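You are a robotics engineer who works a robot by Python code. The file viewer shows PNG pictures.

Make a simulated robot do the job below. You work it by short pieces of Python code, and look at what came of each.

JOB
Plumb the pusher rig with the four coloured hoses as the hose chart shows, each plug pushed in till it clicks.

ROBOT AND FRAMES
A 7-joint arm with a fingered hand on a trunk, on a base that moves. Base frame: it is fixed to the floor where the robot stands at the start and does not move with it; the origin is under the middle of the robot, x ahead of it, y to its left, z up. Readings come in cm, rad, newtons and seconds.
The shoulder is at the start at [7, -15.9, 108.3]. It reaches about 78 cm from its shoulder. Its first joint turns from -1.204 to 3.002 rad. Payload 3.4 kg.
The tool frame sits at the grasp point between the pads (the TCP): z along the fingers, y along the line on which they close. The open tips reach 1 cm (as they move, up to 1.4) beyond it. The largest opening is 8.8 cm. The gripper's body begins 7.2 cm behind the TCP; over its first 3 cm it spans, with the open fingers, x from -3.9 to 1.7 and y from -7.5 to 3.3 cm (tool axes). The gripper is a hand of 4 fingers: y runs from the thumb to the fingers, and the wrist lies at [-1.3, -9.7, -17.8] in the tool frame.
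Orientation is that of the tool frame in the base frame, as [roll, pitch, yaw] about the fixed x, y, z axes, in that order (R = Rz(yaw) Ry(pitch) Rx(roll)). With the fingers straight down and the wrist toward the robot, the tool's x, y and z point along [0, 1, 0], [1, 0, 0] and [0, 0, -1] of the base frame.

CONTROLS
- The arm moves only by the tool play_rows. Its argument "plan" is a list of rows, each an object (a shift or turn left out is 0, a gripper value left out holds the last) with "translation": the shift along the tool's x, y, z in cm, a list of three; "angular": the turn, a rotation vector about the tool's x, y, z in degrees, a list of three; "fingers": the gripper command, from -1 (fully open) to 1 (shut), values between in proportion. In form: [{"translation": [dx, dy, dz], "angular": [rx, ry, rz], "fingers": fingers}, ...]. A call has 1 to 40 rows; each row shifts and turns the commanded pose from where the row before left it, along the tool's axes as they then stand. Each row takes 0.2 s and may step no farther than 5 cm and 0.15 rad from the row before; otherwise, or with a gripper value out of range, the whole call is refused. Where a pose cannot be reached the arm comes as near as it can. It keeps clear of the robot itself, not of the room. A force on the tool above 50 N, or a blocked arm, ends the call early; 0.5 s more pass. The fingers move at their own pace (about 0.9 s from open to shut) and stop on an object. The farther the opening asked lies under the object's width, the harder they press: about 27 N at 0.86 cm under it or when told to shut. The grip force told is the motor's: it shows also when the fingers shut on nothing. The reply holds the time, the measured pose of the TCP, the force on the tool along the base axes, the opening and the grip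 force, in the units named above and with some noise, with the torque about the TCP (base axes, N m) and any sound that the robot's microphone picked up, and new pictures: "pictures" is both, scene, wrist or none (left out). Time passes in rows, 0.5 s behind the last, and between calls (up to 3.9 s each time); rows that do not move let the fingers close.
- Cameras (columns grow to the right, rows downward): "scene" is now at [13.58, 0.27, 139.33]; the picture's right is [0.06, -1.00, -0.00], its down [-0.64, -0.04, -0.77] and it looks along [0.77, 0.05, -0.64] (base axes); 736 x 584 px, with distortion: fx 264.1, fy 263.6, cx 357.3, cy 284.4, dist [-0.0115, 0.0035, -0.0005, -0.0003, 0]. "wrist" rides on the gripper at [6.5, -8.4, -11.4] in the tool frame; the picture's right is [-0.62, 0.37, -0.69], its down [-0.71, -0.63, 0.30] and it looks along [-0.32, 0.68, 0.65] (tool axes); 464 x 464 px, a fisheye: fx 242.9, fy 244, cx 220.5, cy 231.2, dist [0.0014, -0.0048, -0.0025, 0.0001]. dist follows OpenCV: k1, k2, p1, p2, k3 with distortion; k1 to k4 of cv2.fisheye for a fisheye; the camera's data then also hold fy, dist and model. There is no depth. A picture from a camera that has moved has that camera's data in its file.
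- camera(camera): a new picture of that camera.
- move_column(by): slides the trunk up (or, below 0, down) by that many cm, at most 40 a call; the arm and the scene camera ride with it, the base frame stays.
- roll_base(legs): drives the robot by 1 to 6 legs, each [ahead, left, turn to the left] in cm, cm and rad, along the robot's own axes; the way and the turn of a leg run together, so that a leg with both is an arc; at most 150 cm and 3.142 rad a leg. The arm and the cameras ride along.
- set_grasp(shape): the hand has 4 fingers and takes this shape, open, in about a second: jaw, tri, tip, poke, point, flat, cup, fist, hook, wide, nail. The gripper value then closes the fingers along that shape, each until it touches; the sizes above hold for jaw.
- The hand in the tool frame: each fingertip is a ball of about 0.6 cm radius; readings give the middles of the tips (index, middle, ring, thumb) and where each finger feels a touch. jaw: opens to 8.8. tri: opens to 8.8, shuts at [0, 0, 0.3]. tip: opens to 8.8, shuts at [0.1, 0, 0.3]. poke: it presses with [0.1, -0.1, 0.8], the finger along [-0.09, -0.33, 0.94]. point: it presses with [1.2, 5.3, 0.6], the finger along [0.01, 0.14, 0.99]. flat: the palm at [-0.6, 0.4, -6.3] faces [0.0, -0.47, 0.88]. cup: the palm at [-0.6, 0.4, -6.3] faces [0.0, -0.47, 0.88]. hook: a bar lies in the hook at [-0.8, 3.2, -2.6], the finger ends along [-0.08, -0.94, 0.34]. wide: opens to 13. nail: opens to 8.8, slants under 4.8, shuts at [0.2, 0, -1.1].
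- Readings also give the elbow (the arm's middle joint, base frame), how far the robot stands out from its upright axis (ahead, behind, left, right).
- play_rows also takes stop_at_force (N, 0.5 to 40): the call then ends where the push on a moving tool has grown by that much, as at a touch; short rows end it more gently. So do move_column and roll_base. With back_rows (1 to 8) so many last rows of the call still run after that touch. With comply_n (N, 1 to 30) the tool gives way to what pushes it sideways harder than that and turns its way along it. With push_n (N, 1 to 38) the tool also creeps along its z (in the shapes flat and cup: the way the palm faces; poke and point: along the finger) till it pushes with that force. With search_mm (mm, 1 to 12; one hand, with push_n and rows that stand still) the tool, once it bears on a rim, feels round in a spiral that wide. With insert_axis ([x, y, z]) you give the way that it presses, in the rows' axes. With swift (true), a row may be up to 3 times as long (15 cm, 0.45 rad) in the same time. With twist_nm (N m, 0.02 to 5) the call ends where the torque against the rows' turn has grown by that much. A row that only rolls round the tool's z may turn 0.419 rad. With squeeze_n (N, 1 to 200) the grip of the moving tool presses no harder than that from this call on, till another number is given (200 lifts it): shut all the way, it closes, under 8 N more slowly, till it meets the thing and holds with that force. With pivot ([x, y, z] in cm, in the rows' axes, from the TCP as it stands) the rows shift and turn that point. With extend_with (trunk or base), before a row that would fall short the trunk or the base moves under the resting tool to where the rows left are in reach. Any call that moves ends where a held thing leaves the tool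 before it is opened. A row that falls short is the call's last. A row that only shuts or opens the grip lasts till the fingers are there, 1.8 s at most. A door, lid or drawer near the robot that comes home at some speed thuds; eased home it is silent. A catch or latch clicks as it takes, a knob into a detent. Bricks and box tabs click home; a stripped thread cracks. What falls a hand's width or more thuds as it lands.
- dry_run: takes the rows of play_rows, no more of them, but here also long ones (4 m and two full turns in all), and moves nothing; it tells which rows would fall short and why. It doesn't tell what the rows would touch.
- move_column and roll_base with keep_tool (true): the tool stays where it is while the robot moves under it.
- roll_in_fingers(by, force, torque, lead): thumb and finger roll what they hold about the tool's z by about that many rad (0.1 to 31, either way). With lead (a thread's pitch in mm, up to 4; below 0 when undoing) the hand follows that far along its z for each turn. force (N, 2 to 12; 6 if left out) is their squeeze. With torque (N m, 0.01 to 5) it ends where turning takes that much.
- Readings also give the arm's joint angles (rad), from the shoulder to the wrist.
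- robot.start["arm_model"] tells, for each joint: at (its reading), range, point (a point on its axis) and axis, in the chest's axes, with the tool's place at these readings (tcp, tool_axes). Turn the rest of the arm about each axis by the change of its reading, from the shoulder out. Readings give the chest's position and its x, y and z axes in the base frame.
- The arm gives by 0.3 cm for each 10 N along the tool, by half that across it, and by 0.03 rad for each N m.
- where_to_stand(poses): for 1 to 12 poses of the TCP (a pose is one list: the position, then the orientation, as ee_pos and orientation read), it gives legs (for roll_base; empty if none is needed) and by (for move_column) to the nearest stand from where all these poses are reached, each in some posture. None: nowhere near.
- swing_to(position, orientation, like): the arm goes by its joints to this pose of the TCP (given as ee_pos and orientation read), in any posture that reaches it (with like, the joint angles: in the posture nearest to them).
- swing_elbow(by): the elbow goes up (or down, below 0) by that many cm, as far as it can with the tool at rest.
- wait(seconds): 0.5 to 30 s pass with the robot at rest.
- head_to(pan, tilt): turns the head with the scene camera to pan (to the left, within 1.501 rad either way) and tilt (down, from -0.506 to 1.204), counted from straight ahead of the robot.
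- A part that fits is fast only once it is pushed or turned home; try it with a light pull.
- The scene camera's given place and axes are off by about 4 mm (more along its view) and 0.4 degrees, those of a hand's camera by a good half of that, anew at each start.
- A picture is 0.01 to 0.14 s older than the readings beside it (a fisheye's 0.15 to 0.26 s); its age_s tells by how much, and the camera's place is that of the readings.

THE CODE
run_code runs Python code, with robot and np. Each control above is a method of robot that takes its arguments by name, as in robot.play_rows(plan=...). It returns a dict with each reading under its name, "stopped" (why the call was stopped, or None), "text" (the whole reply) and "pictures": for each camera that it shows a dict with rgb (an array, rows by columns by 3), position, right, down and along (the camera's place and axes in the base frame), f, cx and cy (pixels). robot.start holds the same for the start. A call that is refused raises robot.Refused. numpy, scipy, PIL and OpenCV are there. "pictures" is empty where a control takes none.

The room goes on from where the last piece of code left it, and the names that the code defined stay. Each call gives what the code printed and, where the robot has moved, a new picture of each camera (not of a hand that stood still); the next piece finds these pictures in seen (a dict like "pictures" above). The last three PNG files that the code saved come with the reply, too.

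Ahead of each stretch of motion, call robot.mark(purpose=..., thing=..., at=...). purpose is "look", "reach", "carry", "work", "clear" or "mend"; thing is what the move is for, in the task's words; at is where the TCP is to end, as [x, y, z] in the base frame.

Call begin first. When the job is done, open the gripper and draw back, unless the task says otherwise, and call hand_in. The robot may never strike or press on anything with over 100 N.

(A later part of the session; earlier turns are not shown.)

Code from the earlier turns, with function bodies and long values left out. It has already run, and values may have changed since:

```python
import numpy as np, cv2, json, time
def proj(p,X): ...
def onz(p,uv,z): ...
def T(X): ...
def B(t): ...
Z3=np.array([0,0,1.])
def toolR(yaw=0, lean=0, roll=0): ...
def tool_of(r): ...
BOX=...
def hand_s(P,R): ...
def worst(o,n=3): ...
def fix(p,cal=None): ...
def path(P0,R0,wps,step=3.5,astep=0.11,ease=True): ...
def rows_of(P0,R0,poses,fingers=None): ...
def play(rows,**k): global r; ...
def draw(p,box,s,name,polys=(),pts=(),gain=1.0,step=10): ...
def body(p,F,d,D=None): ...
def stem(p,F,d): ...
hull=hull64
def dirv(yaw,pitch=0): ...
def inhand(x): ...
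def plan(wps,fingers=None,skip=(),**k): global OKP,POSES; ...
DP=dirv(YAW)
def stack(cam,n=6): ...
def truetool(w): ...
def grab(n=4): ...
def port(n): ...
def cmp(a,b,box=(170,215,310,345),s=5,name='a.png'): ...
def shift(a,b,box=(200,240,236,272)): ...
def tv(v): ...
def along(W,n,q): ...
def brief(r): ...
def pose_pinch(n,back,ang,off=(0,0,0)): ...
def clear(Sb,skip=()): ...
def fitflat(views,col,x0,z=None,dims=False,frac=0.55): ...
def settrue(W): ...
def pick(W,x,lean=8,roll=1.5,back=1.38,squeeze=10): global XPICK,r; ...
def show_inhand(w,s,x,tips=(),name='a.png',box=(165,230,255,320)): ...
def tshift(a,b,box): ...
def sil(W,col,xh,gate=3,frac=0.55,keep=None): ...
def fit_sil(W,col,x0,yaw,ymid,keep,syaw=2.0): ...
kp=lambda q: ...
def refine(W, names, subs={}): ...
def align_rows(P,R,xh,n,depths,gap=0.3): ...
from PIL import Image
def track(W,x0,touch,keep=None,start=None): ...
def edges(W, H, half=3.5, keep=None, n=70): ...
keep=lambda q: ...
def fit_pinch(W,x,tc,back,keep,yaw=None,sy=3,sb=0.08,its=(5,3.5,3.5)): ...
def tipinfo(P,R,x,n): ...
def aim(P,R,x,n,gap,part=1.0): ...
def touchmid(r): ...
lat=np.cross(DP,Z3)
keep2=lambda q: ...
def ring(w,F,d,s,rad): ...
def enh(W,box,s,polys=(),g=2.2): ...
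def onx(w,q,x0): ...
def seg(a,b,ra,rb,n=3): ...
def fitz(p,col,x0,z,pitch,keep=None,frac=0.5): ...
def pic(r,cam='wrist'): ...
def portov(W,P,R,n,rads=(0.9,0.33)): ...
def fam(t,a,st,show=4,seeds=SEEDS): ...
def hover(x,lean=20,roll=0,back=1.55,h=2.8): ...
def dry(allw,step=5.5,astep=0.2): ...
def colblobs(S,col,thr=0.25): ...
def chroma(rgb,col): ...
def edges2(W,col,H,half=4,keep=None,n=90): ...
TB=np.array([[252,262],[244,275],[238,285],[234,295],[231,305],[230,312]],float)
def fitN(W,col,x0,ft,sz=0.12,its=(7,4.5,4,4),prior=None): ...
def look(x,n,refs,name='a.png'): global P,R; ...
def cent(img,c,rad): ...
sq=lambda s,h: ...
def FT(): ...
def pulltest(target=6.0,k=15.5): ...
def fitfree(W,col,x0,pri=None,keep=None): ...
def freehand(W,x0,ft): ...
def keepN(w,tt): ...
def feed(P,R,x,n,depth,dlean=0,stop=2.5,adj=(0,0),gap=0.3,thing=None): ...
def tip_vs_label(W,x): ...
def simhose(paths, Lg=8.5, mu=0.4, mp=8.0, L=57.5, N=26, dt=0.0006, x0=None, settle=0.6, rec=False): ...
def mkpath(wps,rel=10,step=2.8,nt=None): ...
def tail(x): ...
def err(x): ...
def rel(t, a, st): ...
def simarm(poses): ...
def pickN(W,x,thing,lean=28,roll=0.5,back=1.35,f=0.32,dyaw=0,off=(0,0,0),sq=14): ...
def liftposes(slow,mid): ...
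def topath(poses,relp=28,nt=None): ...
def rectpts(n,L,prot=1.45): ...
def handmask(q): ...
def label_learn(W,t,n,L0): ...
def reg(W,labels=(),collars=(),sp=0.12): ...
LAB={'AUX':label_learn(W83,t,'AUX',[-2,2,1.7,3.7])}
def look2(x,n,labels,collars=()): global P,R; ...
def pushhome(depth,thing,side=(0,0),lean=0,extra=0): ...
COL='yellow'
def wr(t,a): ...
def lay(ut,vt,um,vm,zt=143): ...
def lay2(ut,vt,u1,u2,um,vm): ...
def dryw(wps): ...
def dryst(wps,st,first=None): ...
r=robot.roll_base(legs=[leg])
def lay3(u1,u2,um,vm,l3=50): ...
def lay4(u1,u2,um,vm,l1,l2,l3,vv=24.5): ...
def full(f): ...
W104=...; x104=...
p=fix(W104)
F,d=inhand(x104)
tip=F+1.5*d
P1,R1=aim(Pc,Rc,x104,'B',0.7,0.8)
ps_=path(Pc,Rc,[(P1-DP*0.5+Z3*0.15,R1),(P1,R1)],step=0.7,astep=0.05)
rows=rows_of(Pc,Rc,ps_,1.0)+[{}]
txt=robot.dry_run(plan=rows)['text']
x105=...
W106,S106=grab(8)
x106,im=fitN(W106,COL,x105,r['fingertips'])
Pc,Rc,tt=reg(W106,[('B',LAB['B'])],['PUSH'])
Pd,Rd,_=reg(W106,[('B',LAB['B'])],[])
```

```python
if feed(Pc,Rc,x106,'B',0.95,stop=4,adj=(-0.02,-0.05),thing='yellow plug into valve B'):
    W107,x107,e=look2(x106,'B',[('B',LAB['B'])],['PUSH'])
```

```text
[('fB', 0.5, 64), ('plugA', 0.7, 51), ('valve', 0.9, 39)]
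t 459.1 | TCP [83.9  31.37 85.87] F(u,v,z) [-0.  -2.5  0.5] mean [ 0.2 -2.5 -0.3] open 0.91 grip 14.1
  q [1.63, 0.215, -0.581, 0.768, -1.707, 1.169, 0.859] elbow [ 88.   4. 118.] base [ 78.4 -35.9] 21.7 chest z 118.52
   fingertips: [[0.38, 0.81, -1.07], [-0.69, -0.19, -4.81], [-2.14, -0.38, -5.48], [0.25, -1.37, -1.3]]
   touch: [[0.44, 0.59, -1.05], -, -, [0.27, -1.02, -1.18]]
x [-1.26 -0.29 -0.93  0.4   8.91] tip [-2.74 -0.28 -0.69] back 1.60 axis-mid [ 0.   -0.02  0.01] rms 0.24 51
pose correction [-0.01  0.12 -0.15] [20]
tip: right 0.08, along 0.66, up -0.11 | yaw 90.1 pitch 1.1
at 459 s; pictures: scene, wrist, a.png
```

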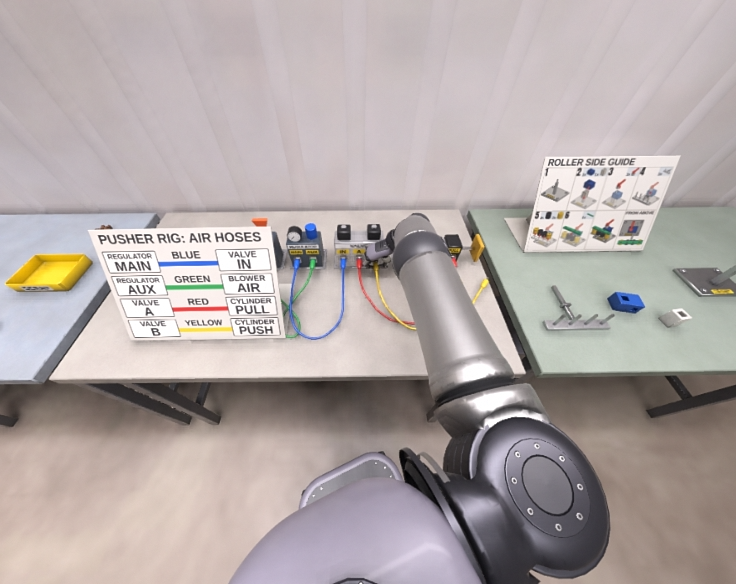

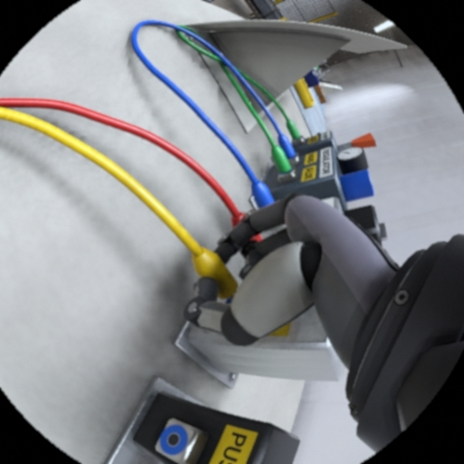

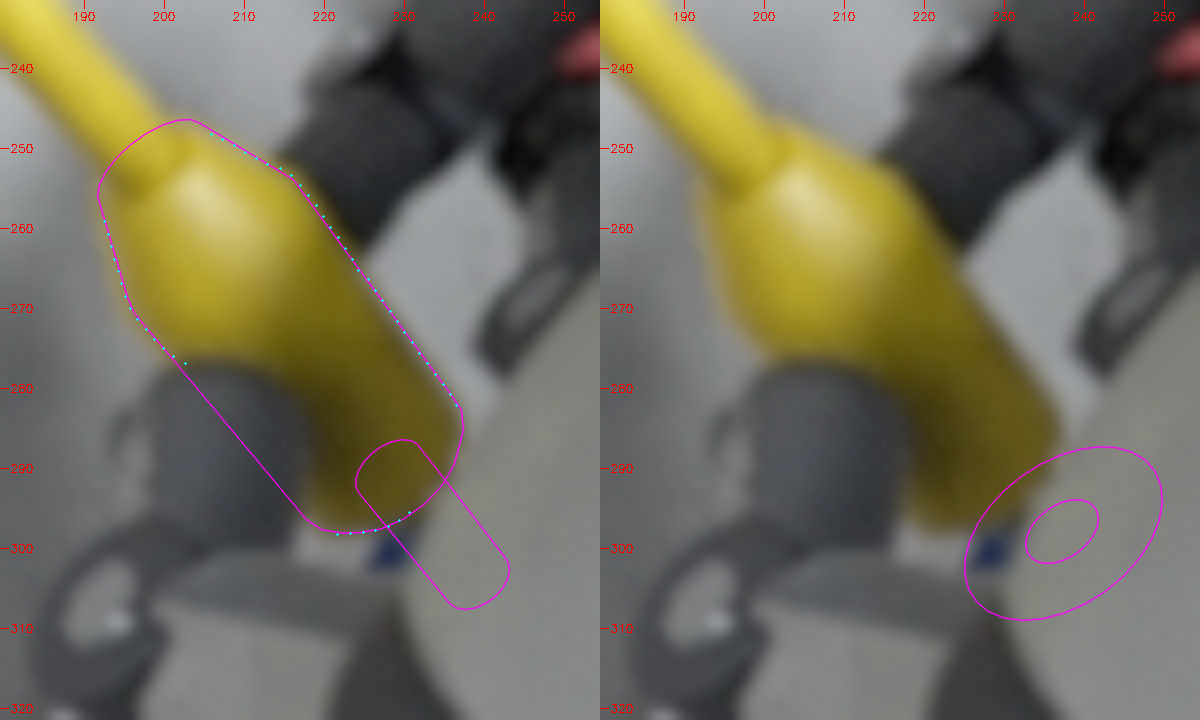

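```python
ok=pushhome(0.66,'yellow plug into valve B',side=(0,0.03),lean=5); print(ok)
W108,x108,e=look2(x107,'B',[],['PUSH'])
```

```text
t 460.2 | TCP [83.96 31.42 85.91] F(u,v,z) [-0.9 -4.4 -2. ] mean [-1.  -3.3 -2. ] open 0.77 grip 27.2
  q [1.682, 0.194, -0.557, 0.894, -1.656, 1.101, 0.712] elbow [ 87.   4. 119.] base [ 78.4 -35.9] 21.7 chest z 118.52
   fingertips: [[0.28, 0.9, -1.0], [-0.69, -0.19, -4.81], [-2.14, -0.38, -5.48], [0.27, -1.19, -1.19]]
   touch: [[0.21, 0.55, -0.82], -, -, [0.31, -0.88, -1.19]]
push 2.075348147304979
t 462.9 | TCP [83.89 32.93 85.87] F(u,v,z) [ -0.9 -20.4  -2.5] mean None open 0.77 grip 27.0
  q [1.595, 0.232, -0.569, 0.703, -1.672, 1.122, 0.819] elbow [ 88.   4. 117.] base [ 78.4 -36. ] 21.7 chest z 118.52
   fingertips: [[0.28, 0.9, -1.0], [-0.69, -0.19, -4.81], [-2.14, -0.38, -5.48], [0.47, -1.18, -1.29]]
   touch: [[0.23, 0.58, -0.89], -, [-2.97, 1.38, -2.93], [0.56, -0.9, -1.2]]
   heard: snap
True
x [-1.06 -0.25 -0.8  -3.46 13.08] tip [-2.51 -0.33 -0.46] back 1.48 axis-mid [ 0.   -0.02  0.01] rms 0.16 60
pose correction [-0.11 -0.06 -0.07] []
tip: right 0.00, along 1.69, up 0.00 | yaw 86.5 pitch 1.7
at 463 s; pictures: scene, wrist, a.png
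```

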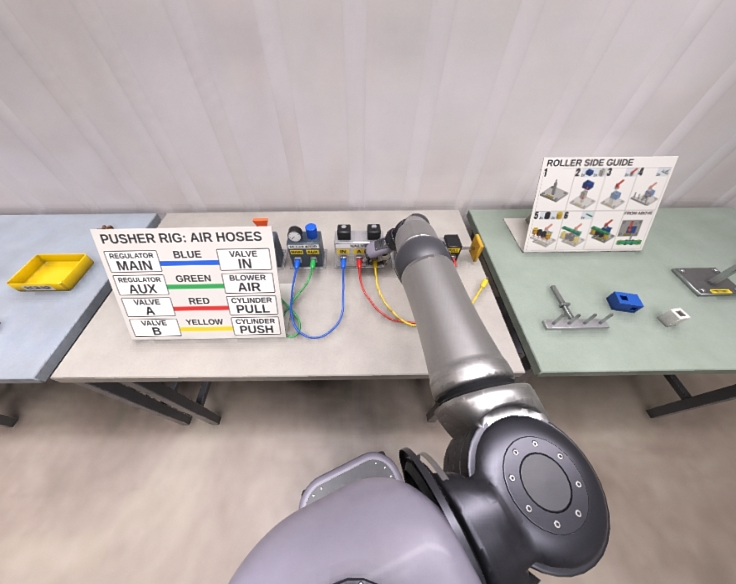

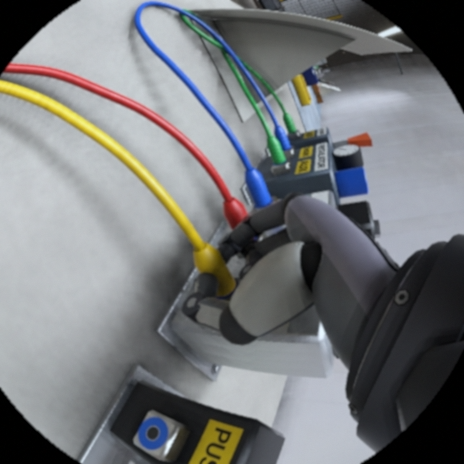

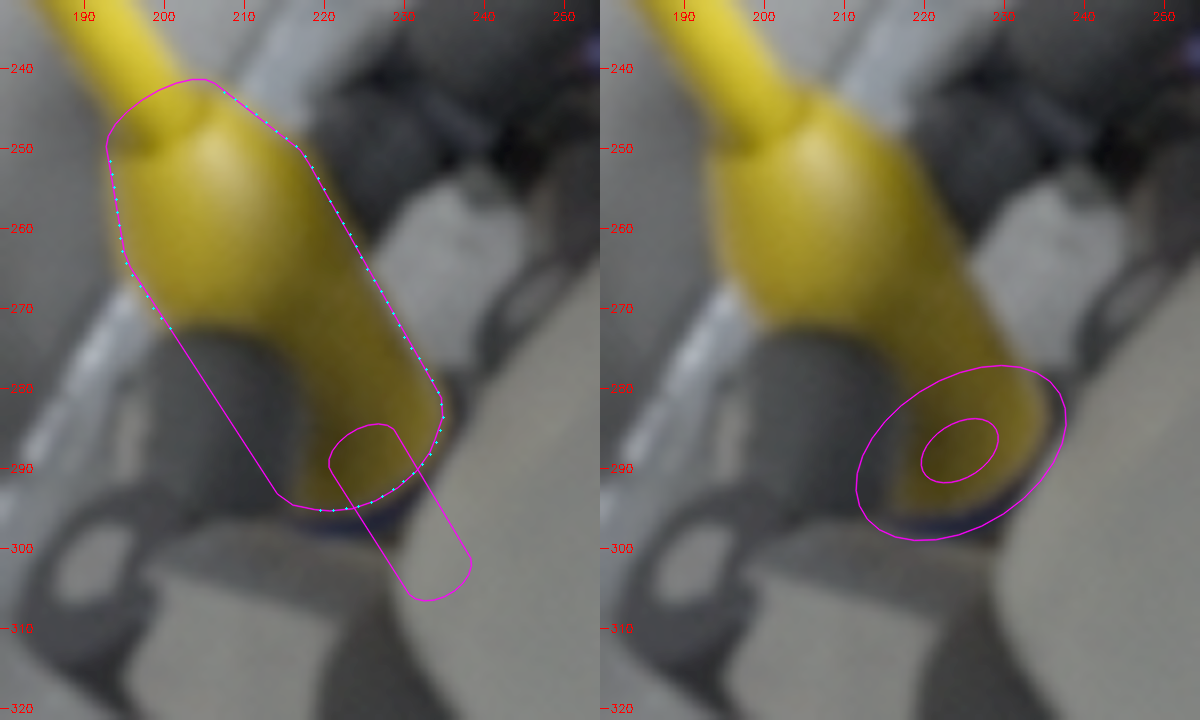

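```python
P,R=tool_of(r); robot.mark(purpose='work',thing='light pull on the yellow plug in valve B',at=(P-DP*0.7).tolist())
f=pulltest(6.5,15.5); print('pull',f)
W109,x109,e=look2(x108,'B',[],['PUSH'])
Sq=stack('scene',4); ps=fix(Sq); draw(Sq,(440,235,520,320),10,'s.png')
c=T(onz(ps,np.array([486.5,278.5]),82.8)); print(c)
xT,q,_=fitz(ps,'yellow',[c[0],c[1],82.82,55,0],82.82,0); print(xT.round(2),len(q))
```

```text
t 464.5 | TCP [84.08 32.42 86.04] F(u,v,z) [ 2.5  9.4 -2.4] mean [ 0.6  8.  -1.1] open 0.67 grip 27.4
  q [1.67, 0.199, -0.564, 0.857, -1.649, 1.098, 0.733] elbow [ 87.   4. 118.] base [ 78.4 -35.9] 21.7 chest z 118.43
   fingertips: [[0.28, 0.9, -1.0], [-0.69, -0.19, -4.81], [-2.14, -0.38, -5.48], [0.19, -1.23, -1.2]]
   touch: [[0.23, 0.63, -1.01], -, -, [0.11, -0.92, -1.11]]
pull 8.012771392377775
x [-1.38 -0.22 -0.74 -1.54 13.46] tip [-2.84 -0.25 -0.39] back 1.66 axis-mid [-0.01 -0.01 -0.02] rms 0.17 48
pose correction [-0.17  0.08  0.03] []
tip: right 0.05, along 1.62, up 0.09 | yaw 87.7 pitch 1.6
[119.582  28.431  82.8  ]
[119.46  27.65  82.82  48.55   0.  ] 34
at 465 s; pictures: scene, wrist, a.png, s.png
```

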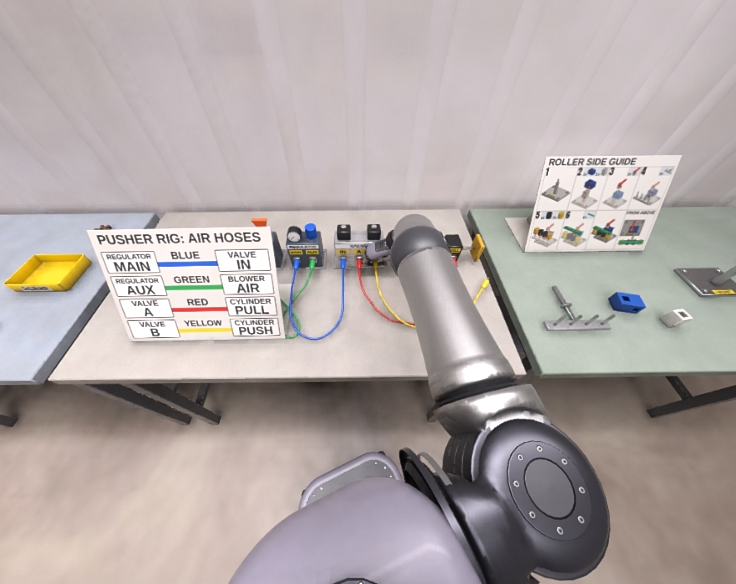

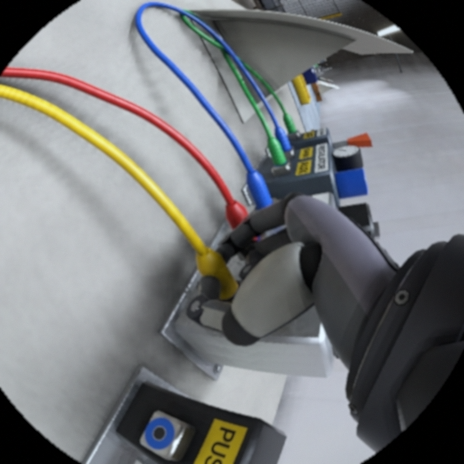

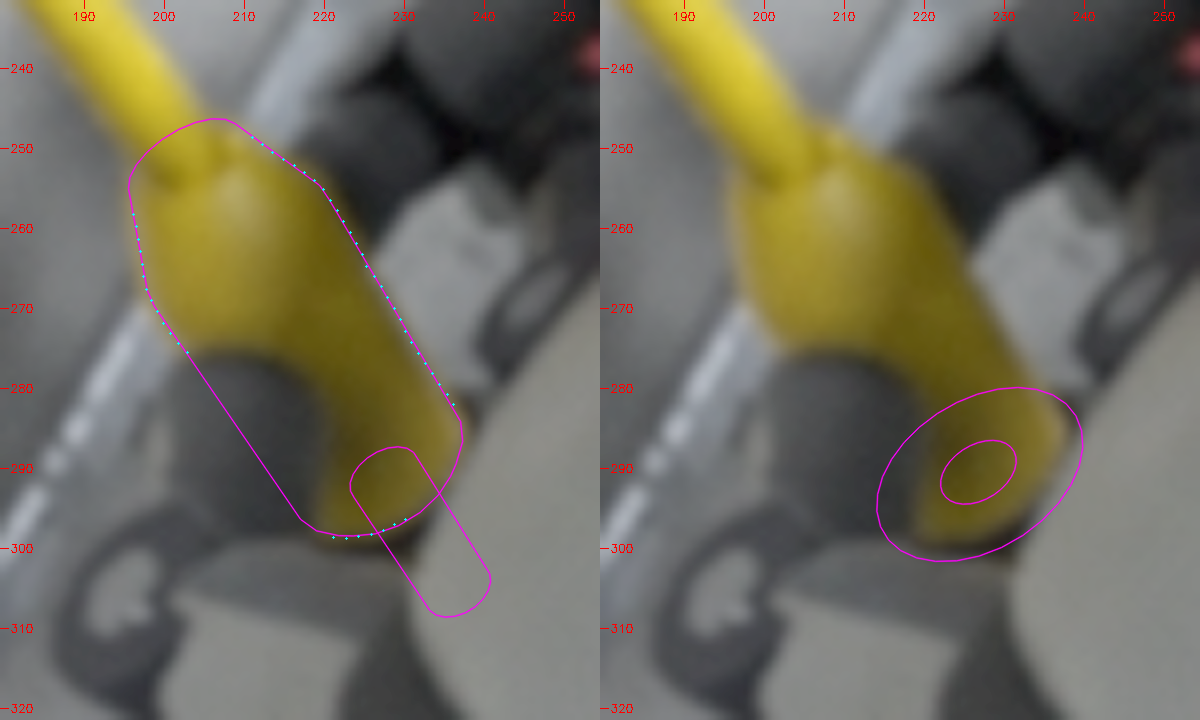

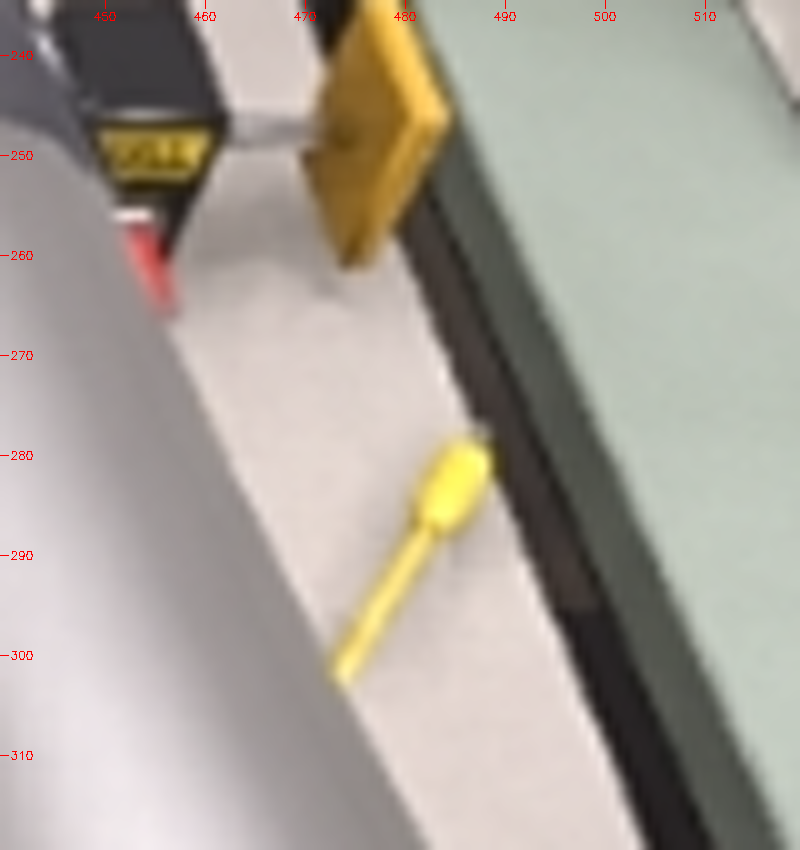

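```python
BOX['plugB']=((83.35,26,86.2),(84.95,33.6,87.8))
t,Rg=hover(xT,lean=28,h=3.2); print(t)
P,R=tool_of(r); P1=P+DP*0.42; P2=P1+lat*0.2
w1=path(P2,R,[(P2-R[:,2]*3.5+lat*0.1,R),(B((90,28,92.5)),toolR(83,22,0)),(B((108,26.5,93)),toolR(60,27,0)),(B(t+[-1.5,-0.3,3.5]),toolR(50,28,0)),(B(t),Rg)],step=3.0,astep=0.1)
rows0=rows_of(P,R,[(P1,R)],1.0)+[{'fingers':0.52}]+rows_of(P1,R,[(P2,R)],0.52)
rows1=rows_of(P2,R,w1,0.52)
for q in rows1[3:]: q['fingers']=0.34
txt=robot.dry_run(plan=rows0+rows1)['text']; print(txt[:60],len(rows1),[worst(clear(hand_s(p,Rr),('plugB','fB')),1)[0] for p,Rr in w1])
print(simarm(w1))
print(worst(clear(hand_s(B(t)-Z3*3.3,Rg),('table','table2')),3))
```

```text
[118.918  27.037  85.063]
every row is in reach
fingertips at the last pose, as now be 16 [('valve', 0.8, 62), ('valve', 1.7, 63), ('valve', 3.8, 63), ('valve', 5.8, 62), ('valve', 7.5, 62), ('cyl', 8.6, 54), ('cyl', 8.7, 54), ('plugPULL', 7.1, 45), ('plugPULL', 5.8, 45), ('plugPULL', 5.6, 47), ('plugPULL', 5.4, 54), ('plugPULL', 4.8, 54), ('plugPULL', 4.9, 52), ('plugPULL', 4.9, 50), ('table', 4.4, 45), ('table', 3.3, 45)]
(('coils', 10.5, 15), array([ 1.76,  0.76, -0.66,  1.07, -1.34,  0.92,  0.37]))
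[('plugPULL', 4.3, 27), ('pusher', 5.6, 62), ('fPULL', 6.9, 50)]
at 465 s; pictures: scene, wrist
```

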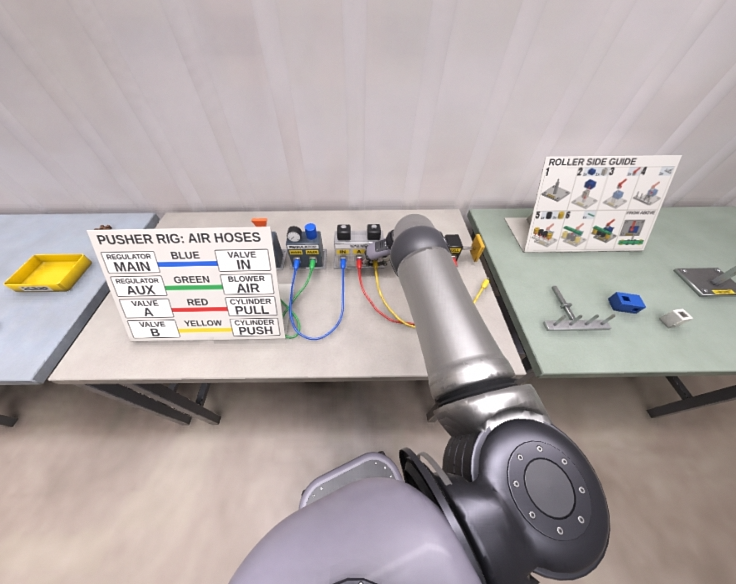

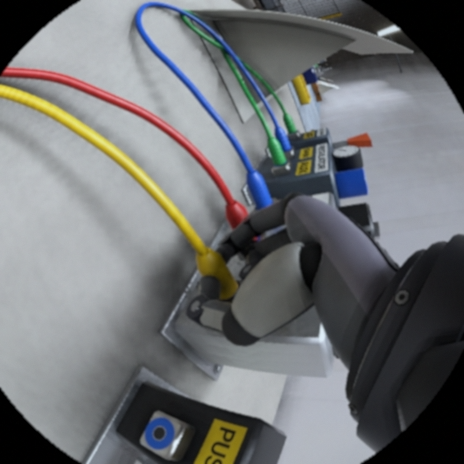

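```python
P,R=tool_of(r)
wa=path(P2,R,[(P2-R[:,2]*3.8+lat*0.1,R)],step=2.0)
robot.mark(purpose='clear',thing='yellow plug in valve B',at=wa[-1][0].tolist())
play(rows0+rows_of(P2,R,wa,0.52),pictures='wrist'); W110=pic(r)
rows=plan([((91,28.5,92.5),(83,22,0)),((108,26.5,93),(60,27,0)),(t+[-1.5,-0.3,3.5],(50,28,0)),(t,Rg)],fingers=0.34,step=3.2,astep=0.1)
if OKP:
    robot.mark(purpose='reach',thing='free plug of the yellow hose',at=B(t).tolist())
    play(rows)
    W111,S111=grab(3); x111,q,_=fitz(fix(W111),'yellow',xT,82.82,0); print(x111.round(2),len(q))
    pw=fix(W111); Hh=body(pw,B(x111[:3]),dirv(x111[3])); c=Hh.mean(0)
    draw(W111,(c[0]-55,c[1]-55,c[0]+55,c[1]+55),6,'a.png',[Hh,stem(pw,B(x111[:3]),dirv(x111[3]))],q)
Image.fromarray(cv2.resize(W110['rgb'],None,fx=2,fy=2,interpolation=cv2.INTER_CUBIC)).save('w.png')
```

```text
t 467.1 | TCP [84.22 31.49 89.62] F(u,v,z) [-0.2 -0.8  0.1] mean None open 2.18 grip 0.0
  q [1.799, 0.162, -0.593, 1.011, -1.663, 1.126, 0.702] elbow [ 87.   4. 122.] base [ 78.4 -35.9] 21.7 chest z 118.47
   fingertips: [[0.2, 1.56, -1.14], [-0.65, -0.29, -3.96], [-2.16, -0.57, -4.67], [0.19, -1.62, -1.15]]
14 rows; min hand clearance (('valve', 2.7, 63), 0) every row is in reach
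t 470.7 | TCP [119.03  26.96  85.09] F(u,v,z) [-0.8  0.  -0.3] mean None open 2.86 grip 0.1
  q [1.756, 0.747, -0.667, 1.068, -1.333, 0.922, 0.377] elbow [103.   2. 120.] base [ 78.4 -35.9] 21.7 chest z 118.68
   fingertips: [[0.15, 2.02, -0.99], [-0.65, -0.29, -3.96], [-2.16, -0.57, -4.67], [0.05, -2.03, -1.27]]
[119.1   27.52  82.82  51.75   0.  ] 144
at 471 s; pictures: scene, wrist, a.png, w.png
```

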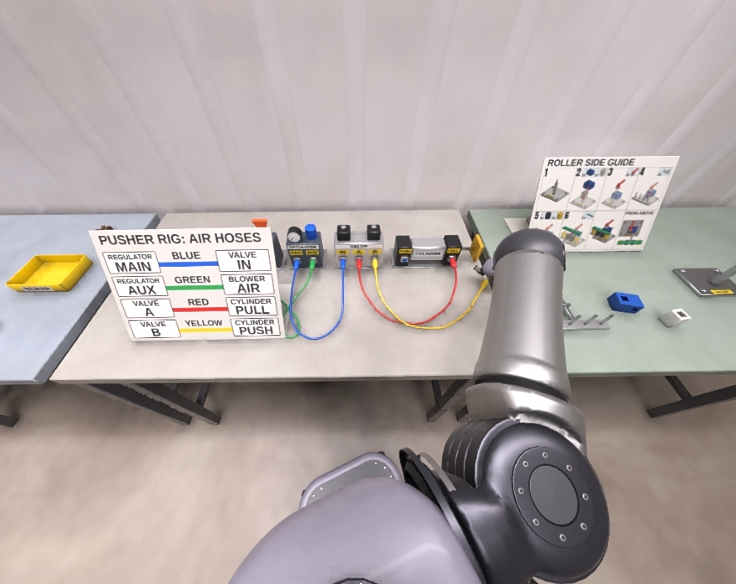

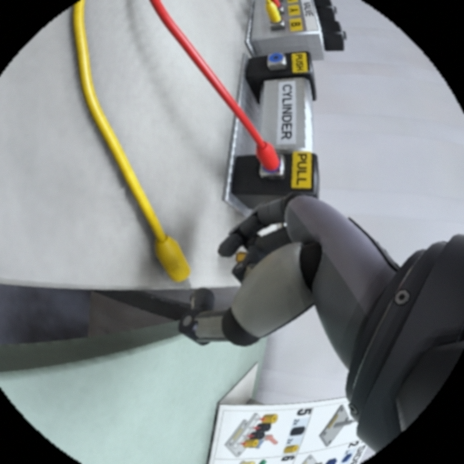

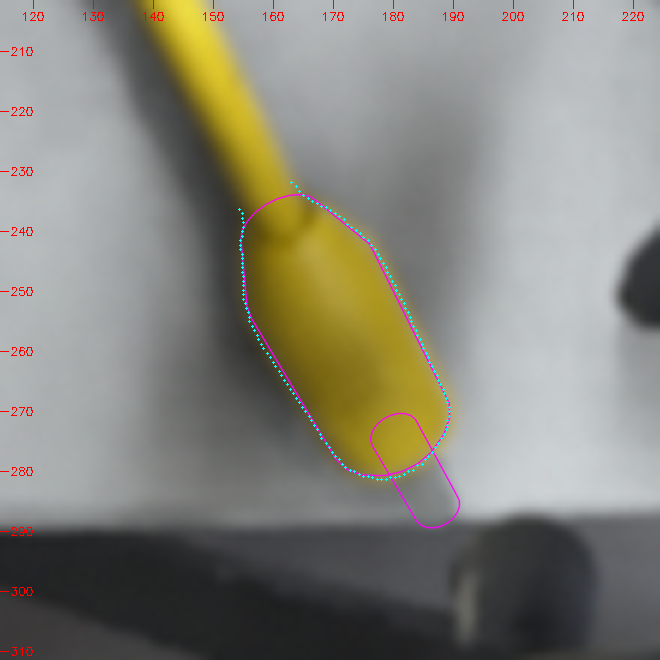

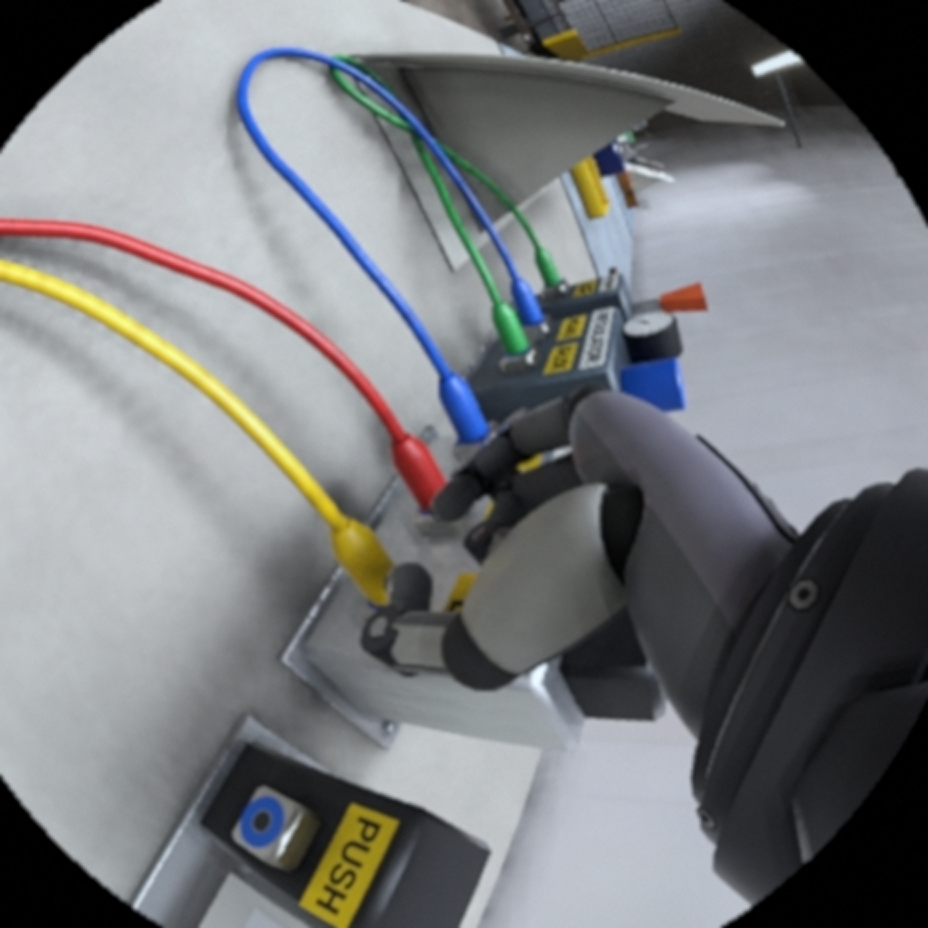

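```python
Pc,Rc,tt=reg(W110,[],['PUSH']); LAB['PUSH']=label_learn(W110,tt,'PUSH',[-2,2,1.7,3.6])
print('edge',T(onz(fix(W111),np.array([[150.,289.5],[185,288.5]]),82.05)).round(2))
if pickN(W111,x111,'free plug of the yellow hose',lean=28,back=1.5,f=0.34,sq=14):
    W112=pic(r); x112,im=fitN(W112,COL,[-1.1,-0.2,-0.5,0,26],r['fingertips']); Image.fromarray(im).save('a.png')
```

```text
pose correction [-0.01 -0.1  -0.1 ] []
label PUSH [-1.94  1.99  1.59  3.48] 76
edge [[120.32  25.35  82.05]
 [120.37  29.65  82.05]]
13 [('table2', 0.9, 45), ('plugPULL', 4.2, 27)] every row is in reach

t 473.5 | TCP [118.63  26.71  81.85] F(u,v,z) [-0.2 -0.3  0.1] mean None open 2.89 grip 0.1
  q [1.599, 0.787, -0.564, 0.951, -1.318, 0.946, 0.358] elbow [103.   1. 117.] base [ 78.4 -35.9] 21.7 chest z 118.68
   fingertips: [[0.13, 2.01, -1.13], [-0.65, -0.29, -3.96], [-2.16, -0.57, -4.67], [0.05, -2.03, -1.27]]
   touch: [[0.47, 1.85, -0.38], -, -, -]
   stopped in row 11: the force on the tool changed by as much as was asked; the commanded pose now lies on the row's line, as far along as the tool got
ball z 82.81
t 475.8 | TCP [118.66  26.92  81.83] F(u,v,z) [0.6 0.7 3.7] mean [0.6 1.2 3.8] open 1.04 grip 13.9
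  q [1.597, 0.787, -0.562, 0.948, -1.318, 0.946, 0.361] elbow [103.   1. 117.] base [ 78.4 -35.9] 21.7 chest z 118.68
   fingertips: [[0.39, 0.95, -1.12], [-0.65, -0.29, -4.76], [-2.02, -0.5, -5.35], [0.16, -1.29, -1.19]]
   touch: [[0.44, 0.78, -0.92], -, -, [0.23, -0.96, -1.23]]
x [-1.15 -0.2  -0.42 -1.39 27.51] tip [-2.48 -0.23  0.27] back 1.61 axis-mid [-0.    0.01 -0.01] rms 0.22 55
at 476 s; pictures: scene, wrist, a.png
```

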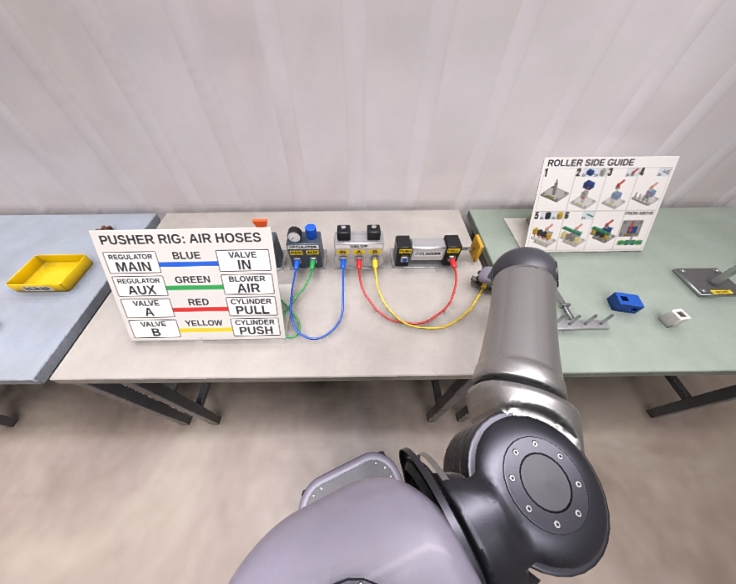

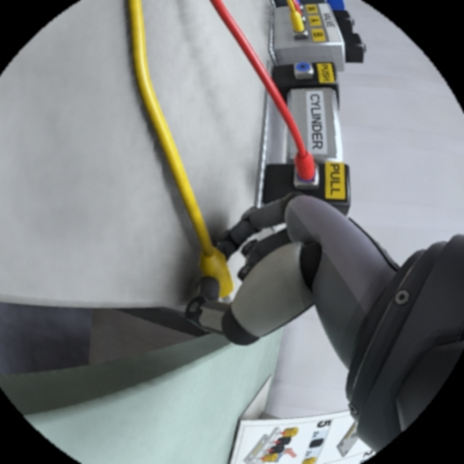

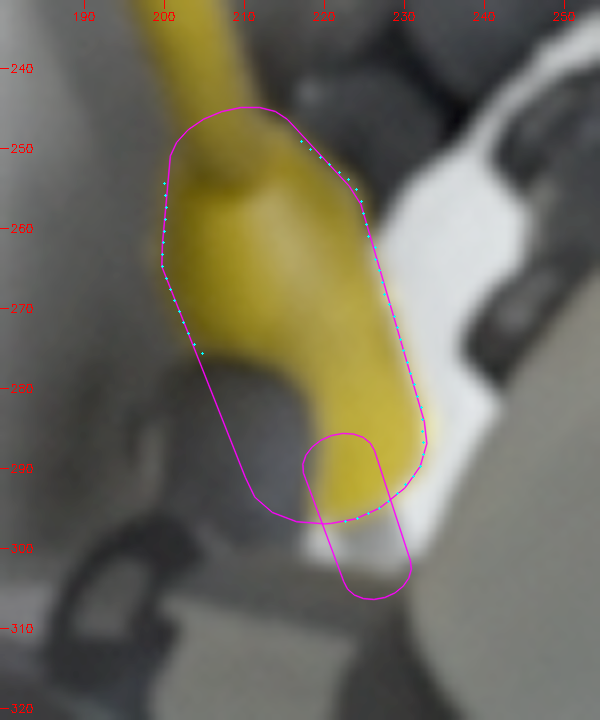

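```python
Rb=toolR(90,27,0); F,d=inhand(np.r_[x112[:3]+[-0.12,0,-0.22],x112[3],20]); tipw=B(port('PUSH'))-2.0*DP+Z3*1.2; Pb=tipw-Rb@(F+1.5*d); print(T(Pb))
rows=plan([((118.4,26.9,84.5),(53,35,0)),((115,27,90),(61,48,0)),((107.5,27.6,91),(74,50,0)),((99,28.4,89.5),(85,39,0)),(T(Pb),Rb)],fingers=1.0,step=2.2,astep=0.09,skip=('table','table2')); print(simarm(POSES))
if OKP:
    robot.mark(purpose='carry',thing='yellow plug to cylinder PUSH',at=POSES[-1][0].tolist())
    play(rows,pictures='both')
    W113,S113=grab(4); x113,im=fitN(W113,COL,np.r_[x112[:3]+[-0.12,0,-0.22],x112[3],20],r['fingertips'])
    Pc,Rc,tt=reg(W113,[('PUSH',LAB['PUSH'])],[]); tipinfo(Pc,Rc,x113,'PUSH')
    Image.fromarray(im).save('a.png'); p=fix(W113)
    draw(W113,(170,260,330,420),5,'w.png',[hull(p,rectpts('PUSH',LAB['PUSH'])-tt)]+portov(W113,Pc,Rc,'PUSH'),gain=1.3)
```

```text
[93.368 29.133 86.881]
17 rows; min hand clearance (('plugPULL', 3.0, 54), 6) every row is in reach
(('table2', 12.9, 15), array([ 1.84,  0.33, -0.56,  1.25, -1.52,  1.08,  0.16]))
t 479.8 | TCP [93.46 28.9  86.66] F(u,v,z) [ 0.5 -0.1  0.1] mean None open 1.1 grip 5.9
  q [1.836, 0.314, -0.59, 1.262, -1.491, 1.107, 0.148] elbow [ 91.   4. 123.] base [ 78.4 -35.9] 21.7 chest z 118.66
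   fingertips: [[0.38, 0.97, -1.07], [-0.67, -0.19, -4.83], [-2.07, -0.22, -5.52], [0.34, -1.39, -1.19]]
   touch: [[0.32, 0.59, -1.09], -, -, [0.28, -1.07, -1.19]]
x [-1.22 -0.24 -0.55 -0.08 21.44] tip [-2.61 -0.25 -0.01] back 1.68 axis-mid [-0.01 -0.03 -0.04] rms 0.34 56
pose correction [ 0.1   0.03 -0.01] [33]
tip: right 0.08, along -2.01, up 0.87 | yaw 90.1 pitch 5.7
at 480 s; pictures: scene, wrist, a.png, w.png
```

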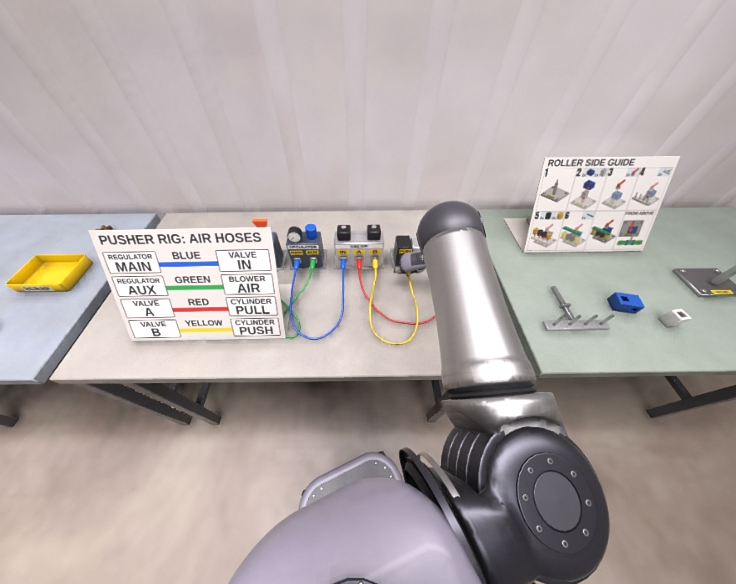

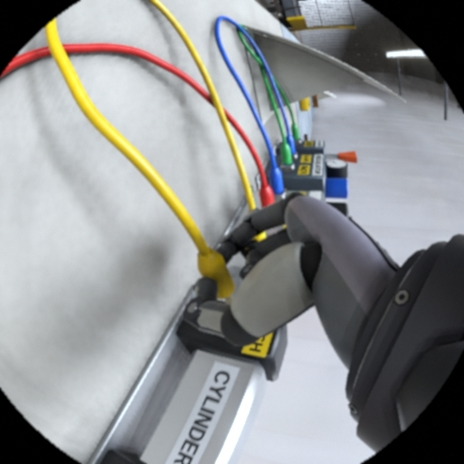

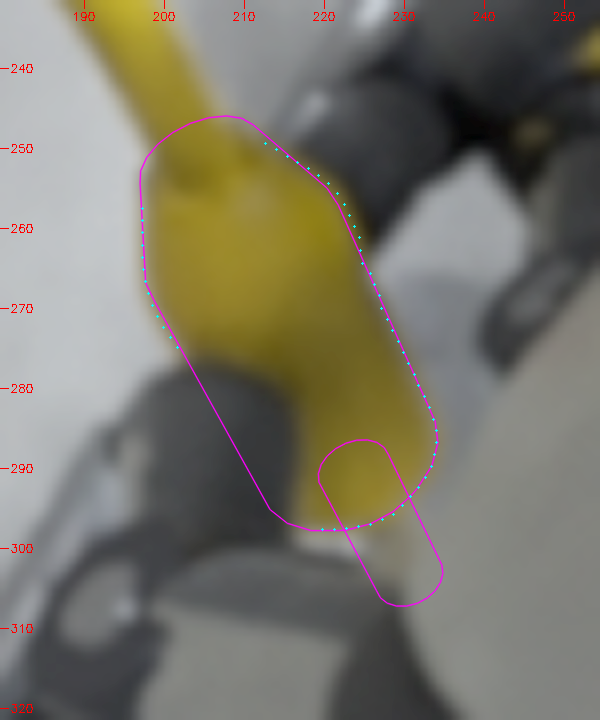

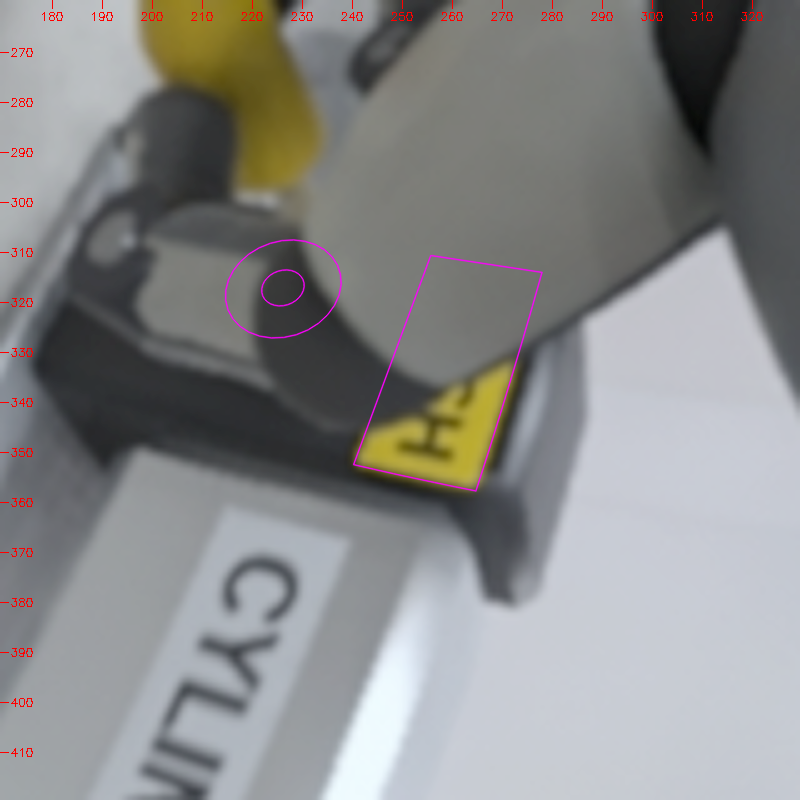

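```python
P1,R1=aim(Pc,Rc,x113,'PUSH',0.7,0.85)
print(robot.dry_run(plan=rows_of(Pc,Rc,[(P1,R1),(P1+DP*3.8,R1)]))['text'][:120])
print(worst(clear(hand_s(P1+DP*2.45,R1),('table','fPUSH')),3))
ps_=path(Pc,Rc,[(P1-DP*0.4+Z3*0.1,R1),(P1,R1)],step=0.6,astep=0.05)
rows=rows_of(Pc,Rc,ps_,1.0)+[{}]; txt=robot.dry_run(plan=rows)['text']; print(txt[:40],len(rows))
if txt.startswith('every'):
    robot.mark(purpose='carry',thing='yellow plug to cylinder PUSH',at=P1.tolist())
    play(rows,stop_at_force=3,pictures='wrist')
    W114,S114=grab(8); x114,im=fitN(W114,COL,x113,r['fingertips'])
    Pc,Rc,tt=reg(W114,[('PUSH',LAB['PUSH'])],[]); tipinfo(Pc,Rc,x114,'PUSH'); tipinfo(*W114['tool'],x114,'PUSH')
    Image.fromarray(im).save('a.png'); p=fix(W114)
    draw(W114,(170,260,330,420),5,'w.png',[hull(p,rectpts('PUSH',LAB['PUSH'])-tt)]+portov(W114,Pc,Rc,'PUSH'),gain=1.3)
```

```text
every row is in reach
fingertips at the last pose, as now bent (base frame): [[123.1, -60.3, 87.0], [123.3, -61.5, 90.9]
[('cyl', 0.7, 63), ('valve', 3.6, 62), ('plugB', 4.4, 50)]
every row is in reach
fingertips at the  5
t 481.5 | TCP [93.32 30.23 86.06] F(u,v,z) [0.3 0.4 0.4] mean None open 1.1 grip 6.2
  q [1.751, 0.326, -0.604, 1.084, -1.557, 1.138, 0.356] elbow [ 91.   4. 121.] base [ 78.4 -35.9] 21.7 chest z 118.66
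   fingertips: [[0.27, 0.93, -1.11], [-0.67, -0.19, -4.83], [-2.07, -0.22, -5.52], [0.34, -1.39, -1.19]]
   touch: [[0.31, 0.58, -1.08], -, -, [0.31, -1.03, -1.21]]
x [-1.23 -0.25 -0.58  0.65 20.82] tip [-2.63 -0.23 -0.05] back 1.63 axis-mid [-0.01 -0.04 -0.01] rms 0.29 55
pose correction [ 0.02 -0.02 -0.14] [34]
tip: right -0.02, along -0.67, up 0.04 | yaw 90.0 pitch 1.4
tip: right -0.04, along -0.66, up 0.17 | yaw 90.0 pitch 1.4
at 482 s; pictures: scene, wrist, a.png, w.png
```

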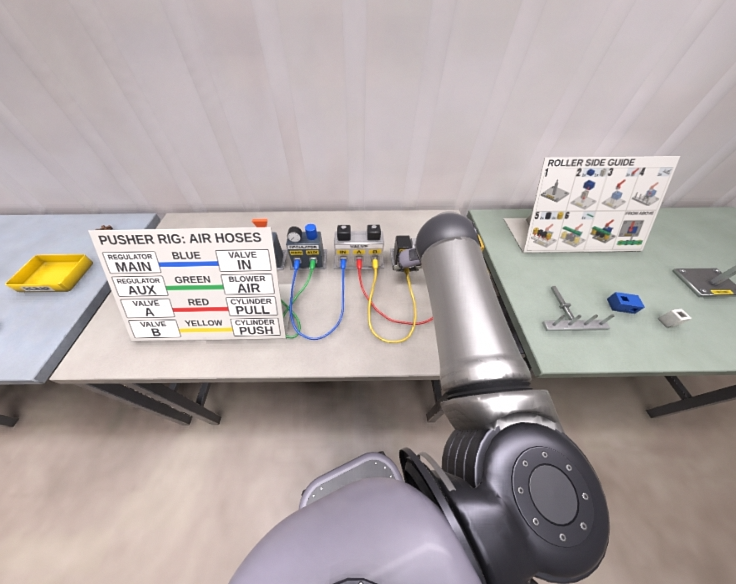

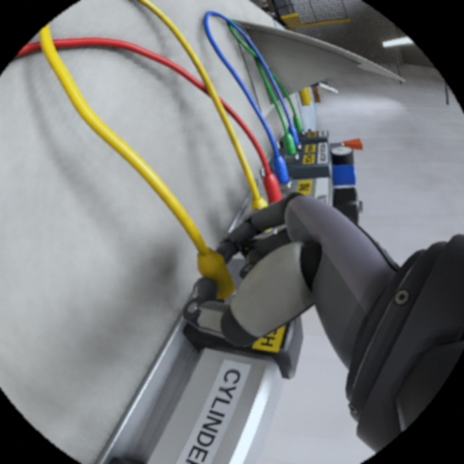

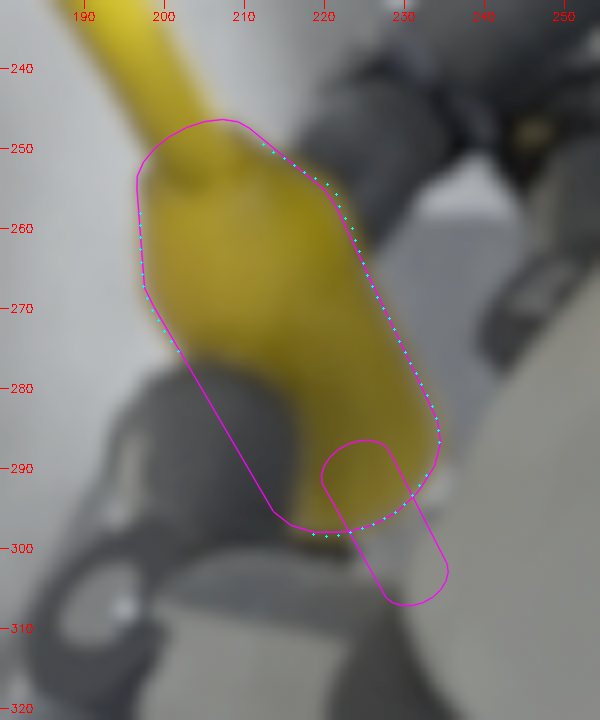

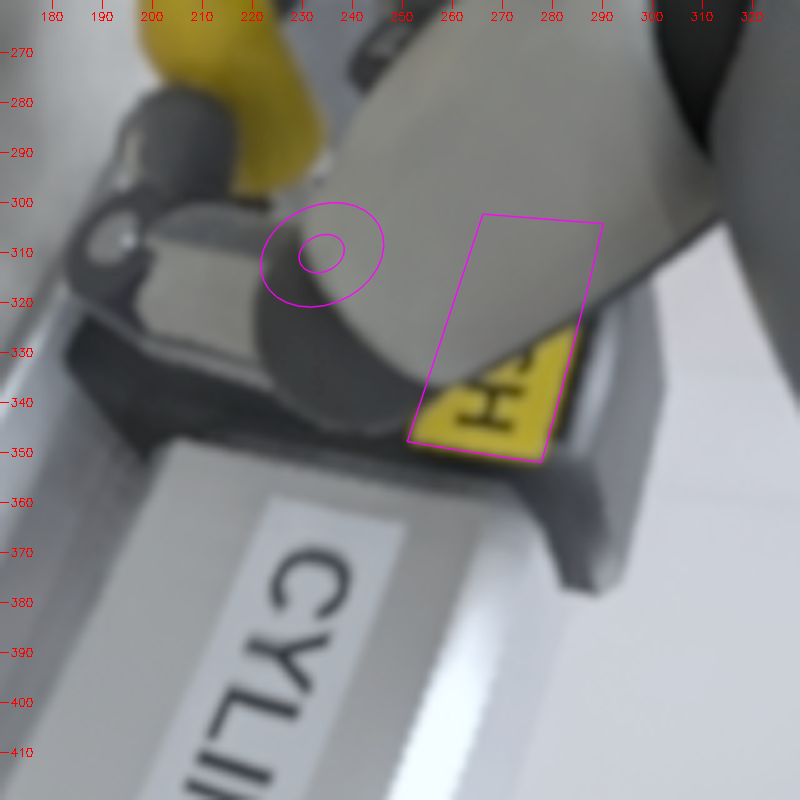

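```python
if feed(Pc,Rc,x114,'PUSH',0.95,stop=4,adj=(0.0,-0.03),thing='yellow plug into cylinder PUSH'):
    W115,x115,e=look2(x114,'PUSH',[('PUSH',LAB['PUSH'])],[])
```

```text
[('fPUSH', 1.0, 64), ('cyl', 1.4, 63), ('valve', 4.0, 62)]
t 484.3 | TCP [93.46 31.6  86.03] F(u,v,z) [ 1.  -0.4 -0.7] mean [-0.  -3.8 -0.7] open 1.08 grip 13.5
  q [1.698, 0.347, -0.606, 0.967, -1.567, 1.147, 0.428] elbow [ 92.   4. 120.] base [ 78.4 -35.9] 21.7 chest z 118.66
   fingertips: [[0.36, 0.87, -1.05], [-0.67, -0.19, -4.83], [-2.07, -0.22, -5.52], [0.31, -1.27, -1.14]]
   touch: [[0.24, 0.59, -1.13], -, -, [0.27, -0.89, -1.21]]
   stopped in row 11: the force on the tool changed by as much as was asked; the commanded pose now lies on the row's line, as far along as the tool got
x [-1.14 -0.25 -0.57 -1.73 22.36] tip [-2.52 -0.29 -0.  ] back 1.56 axis-mid [-0.03 -0.01 -0.07] rms 0.21 58
pose correction [0.04 0.02 0.01] [13]
tip: right 0.16, along 0.72, up -0.09 | yaw 87.8 pitch -0.1
at 484 s; pictures: scene, wrist, a.png
```

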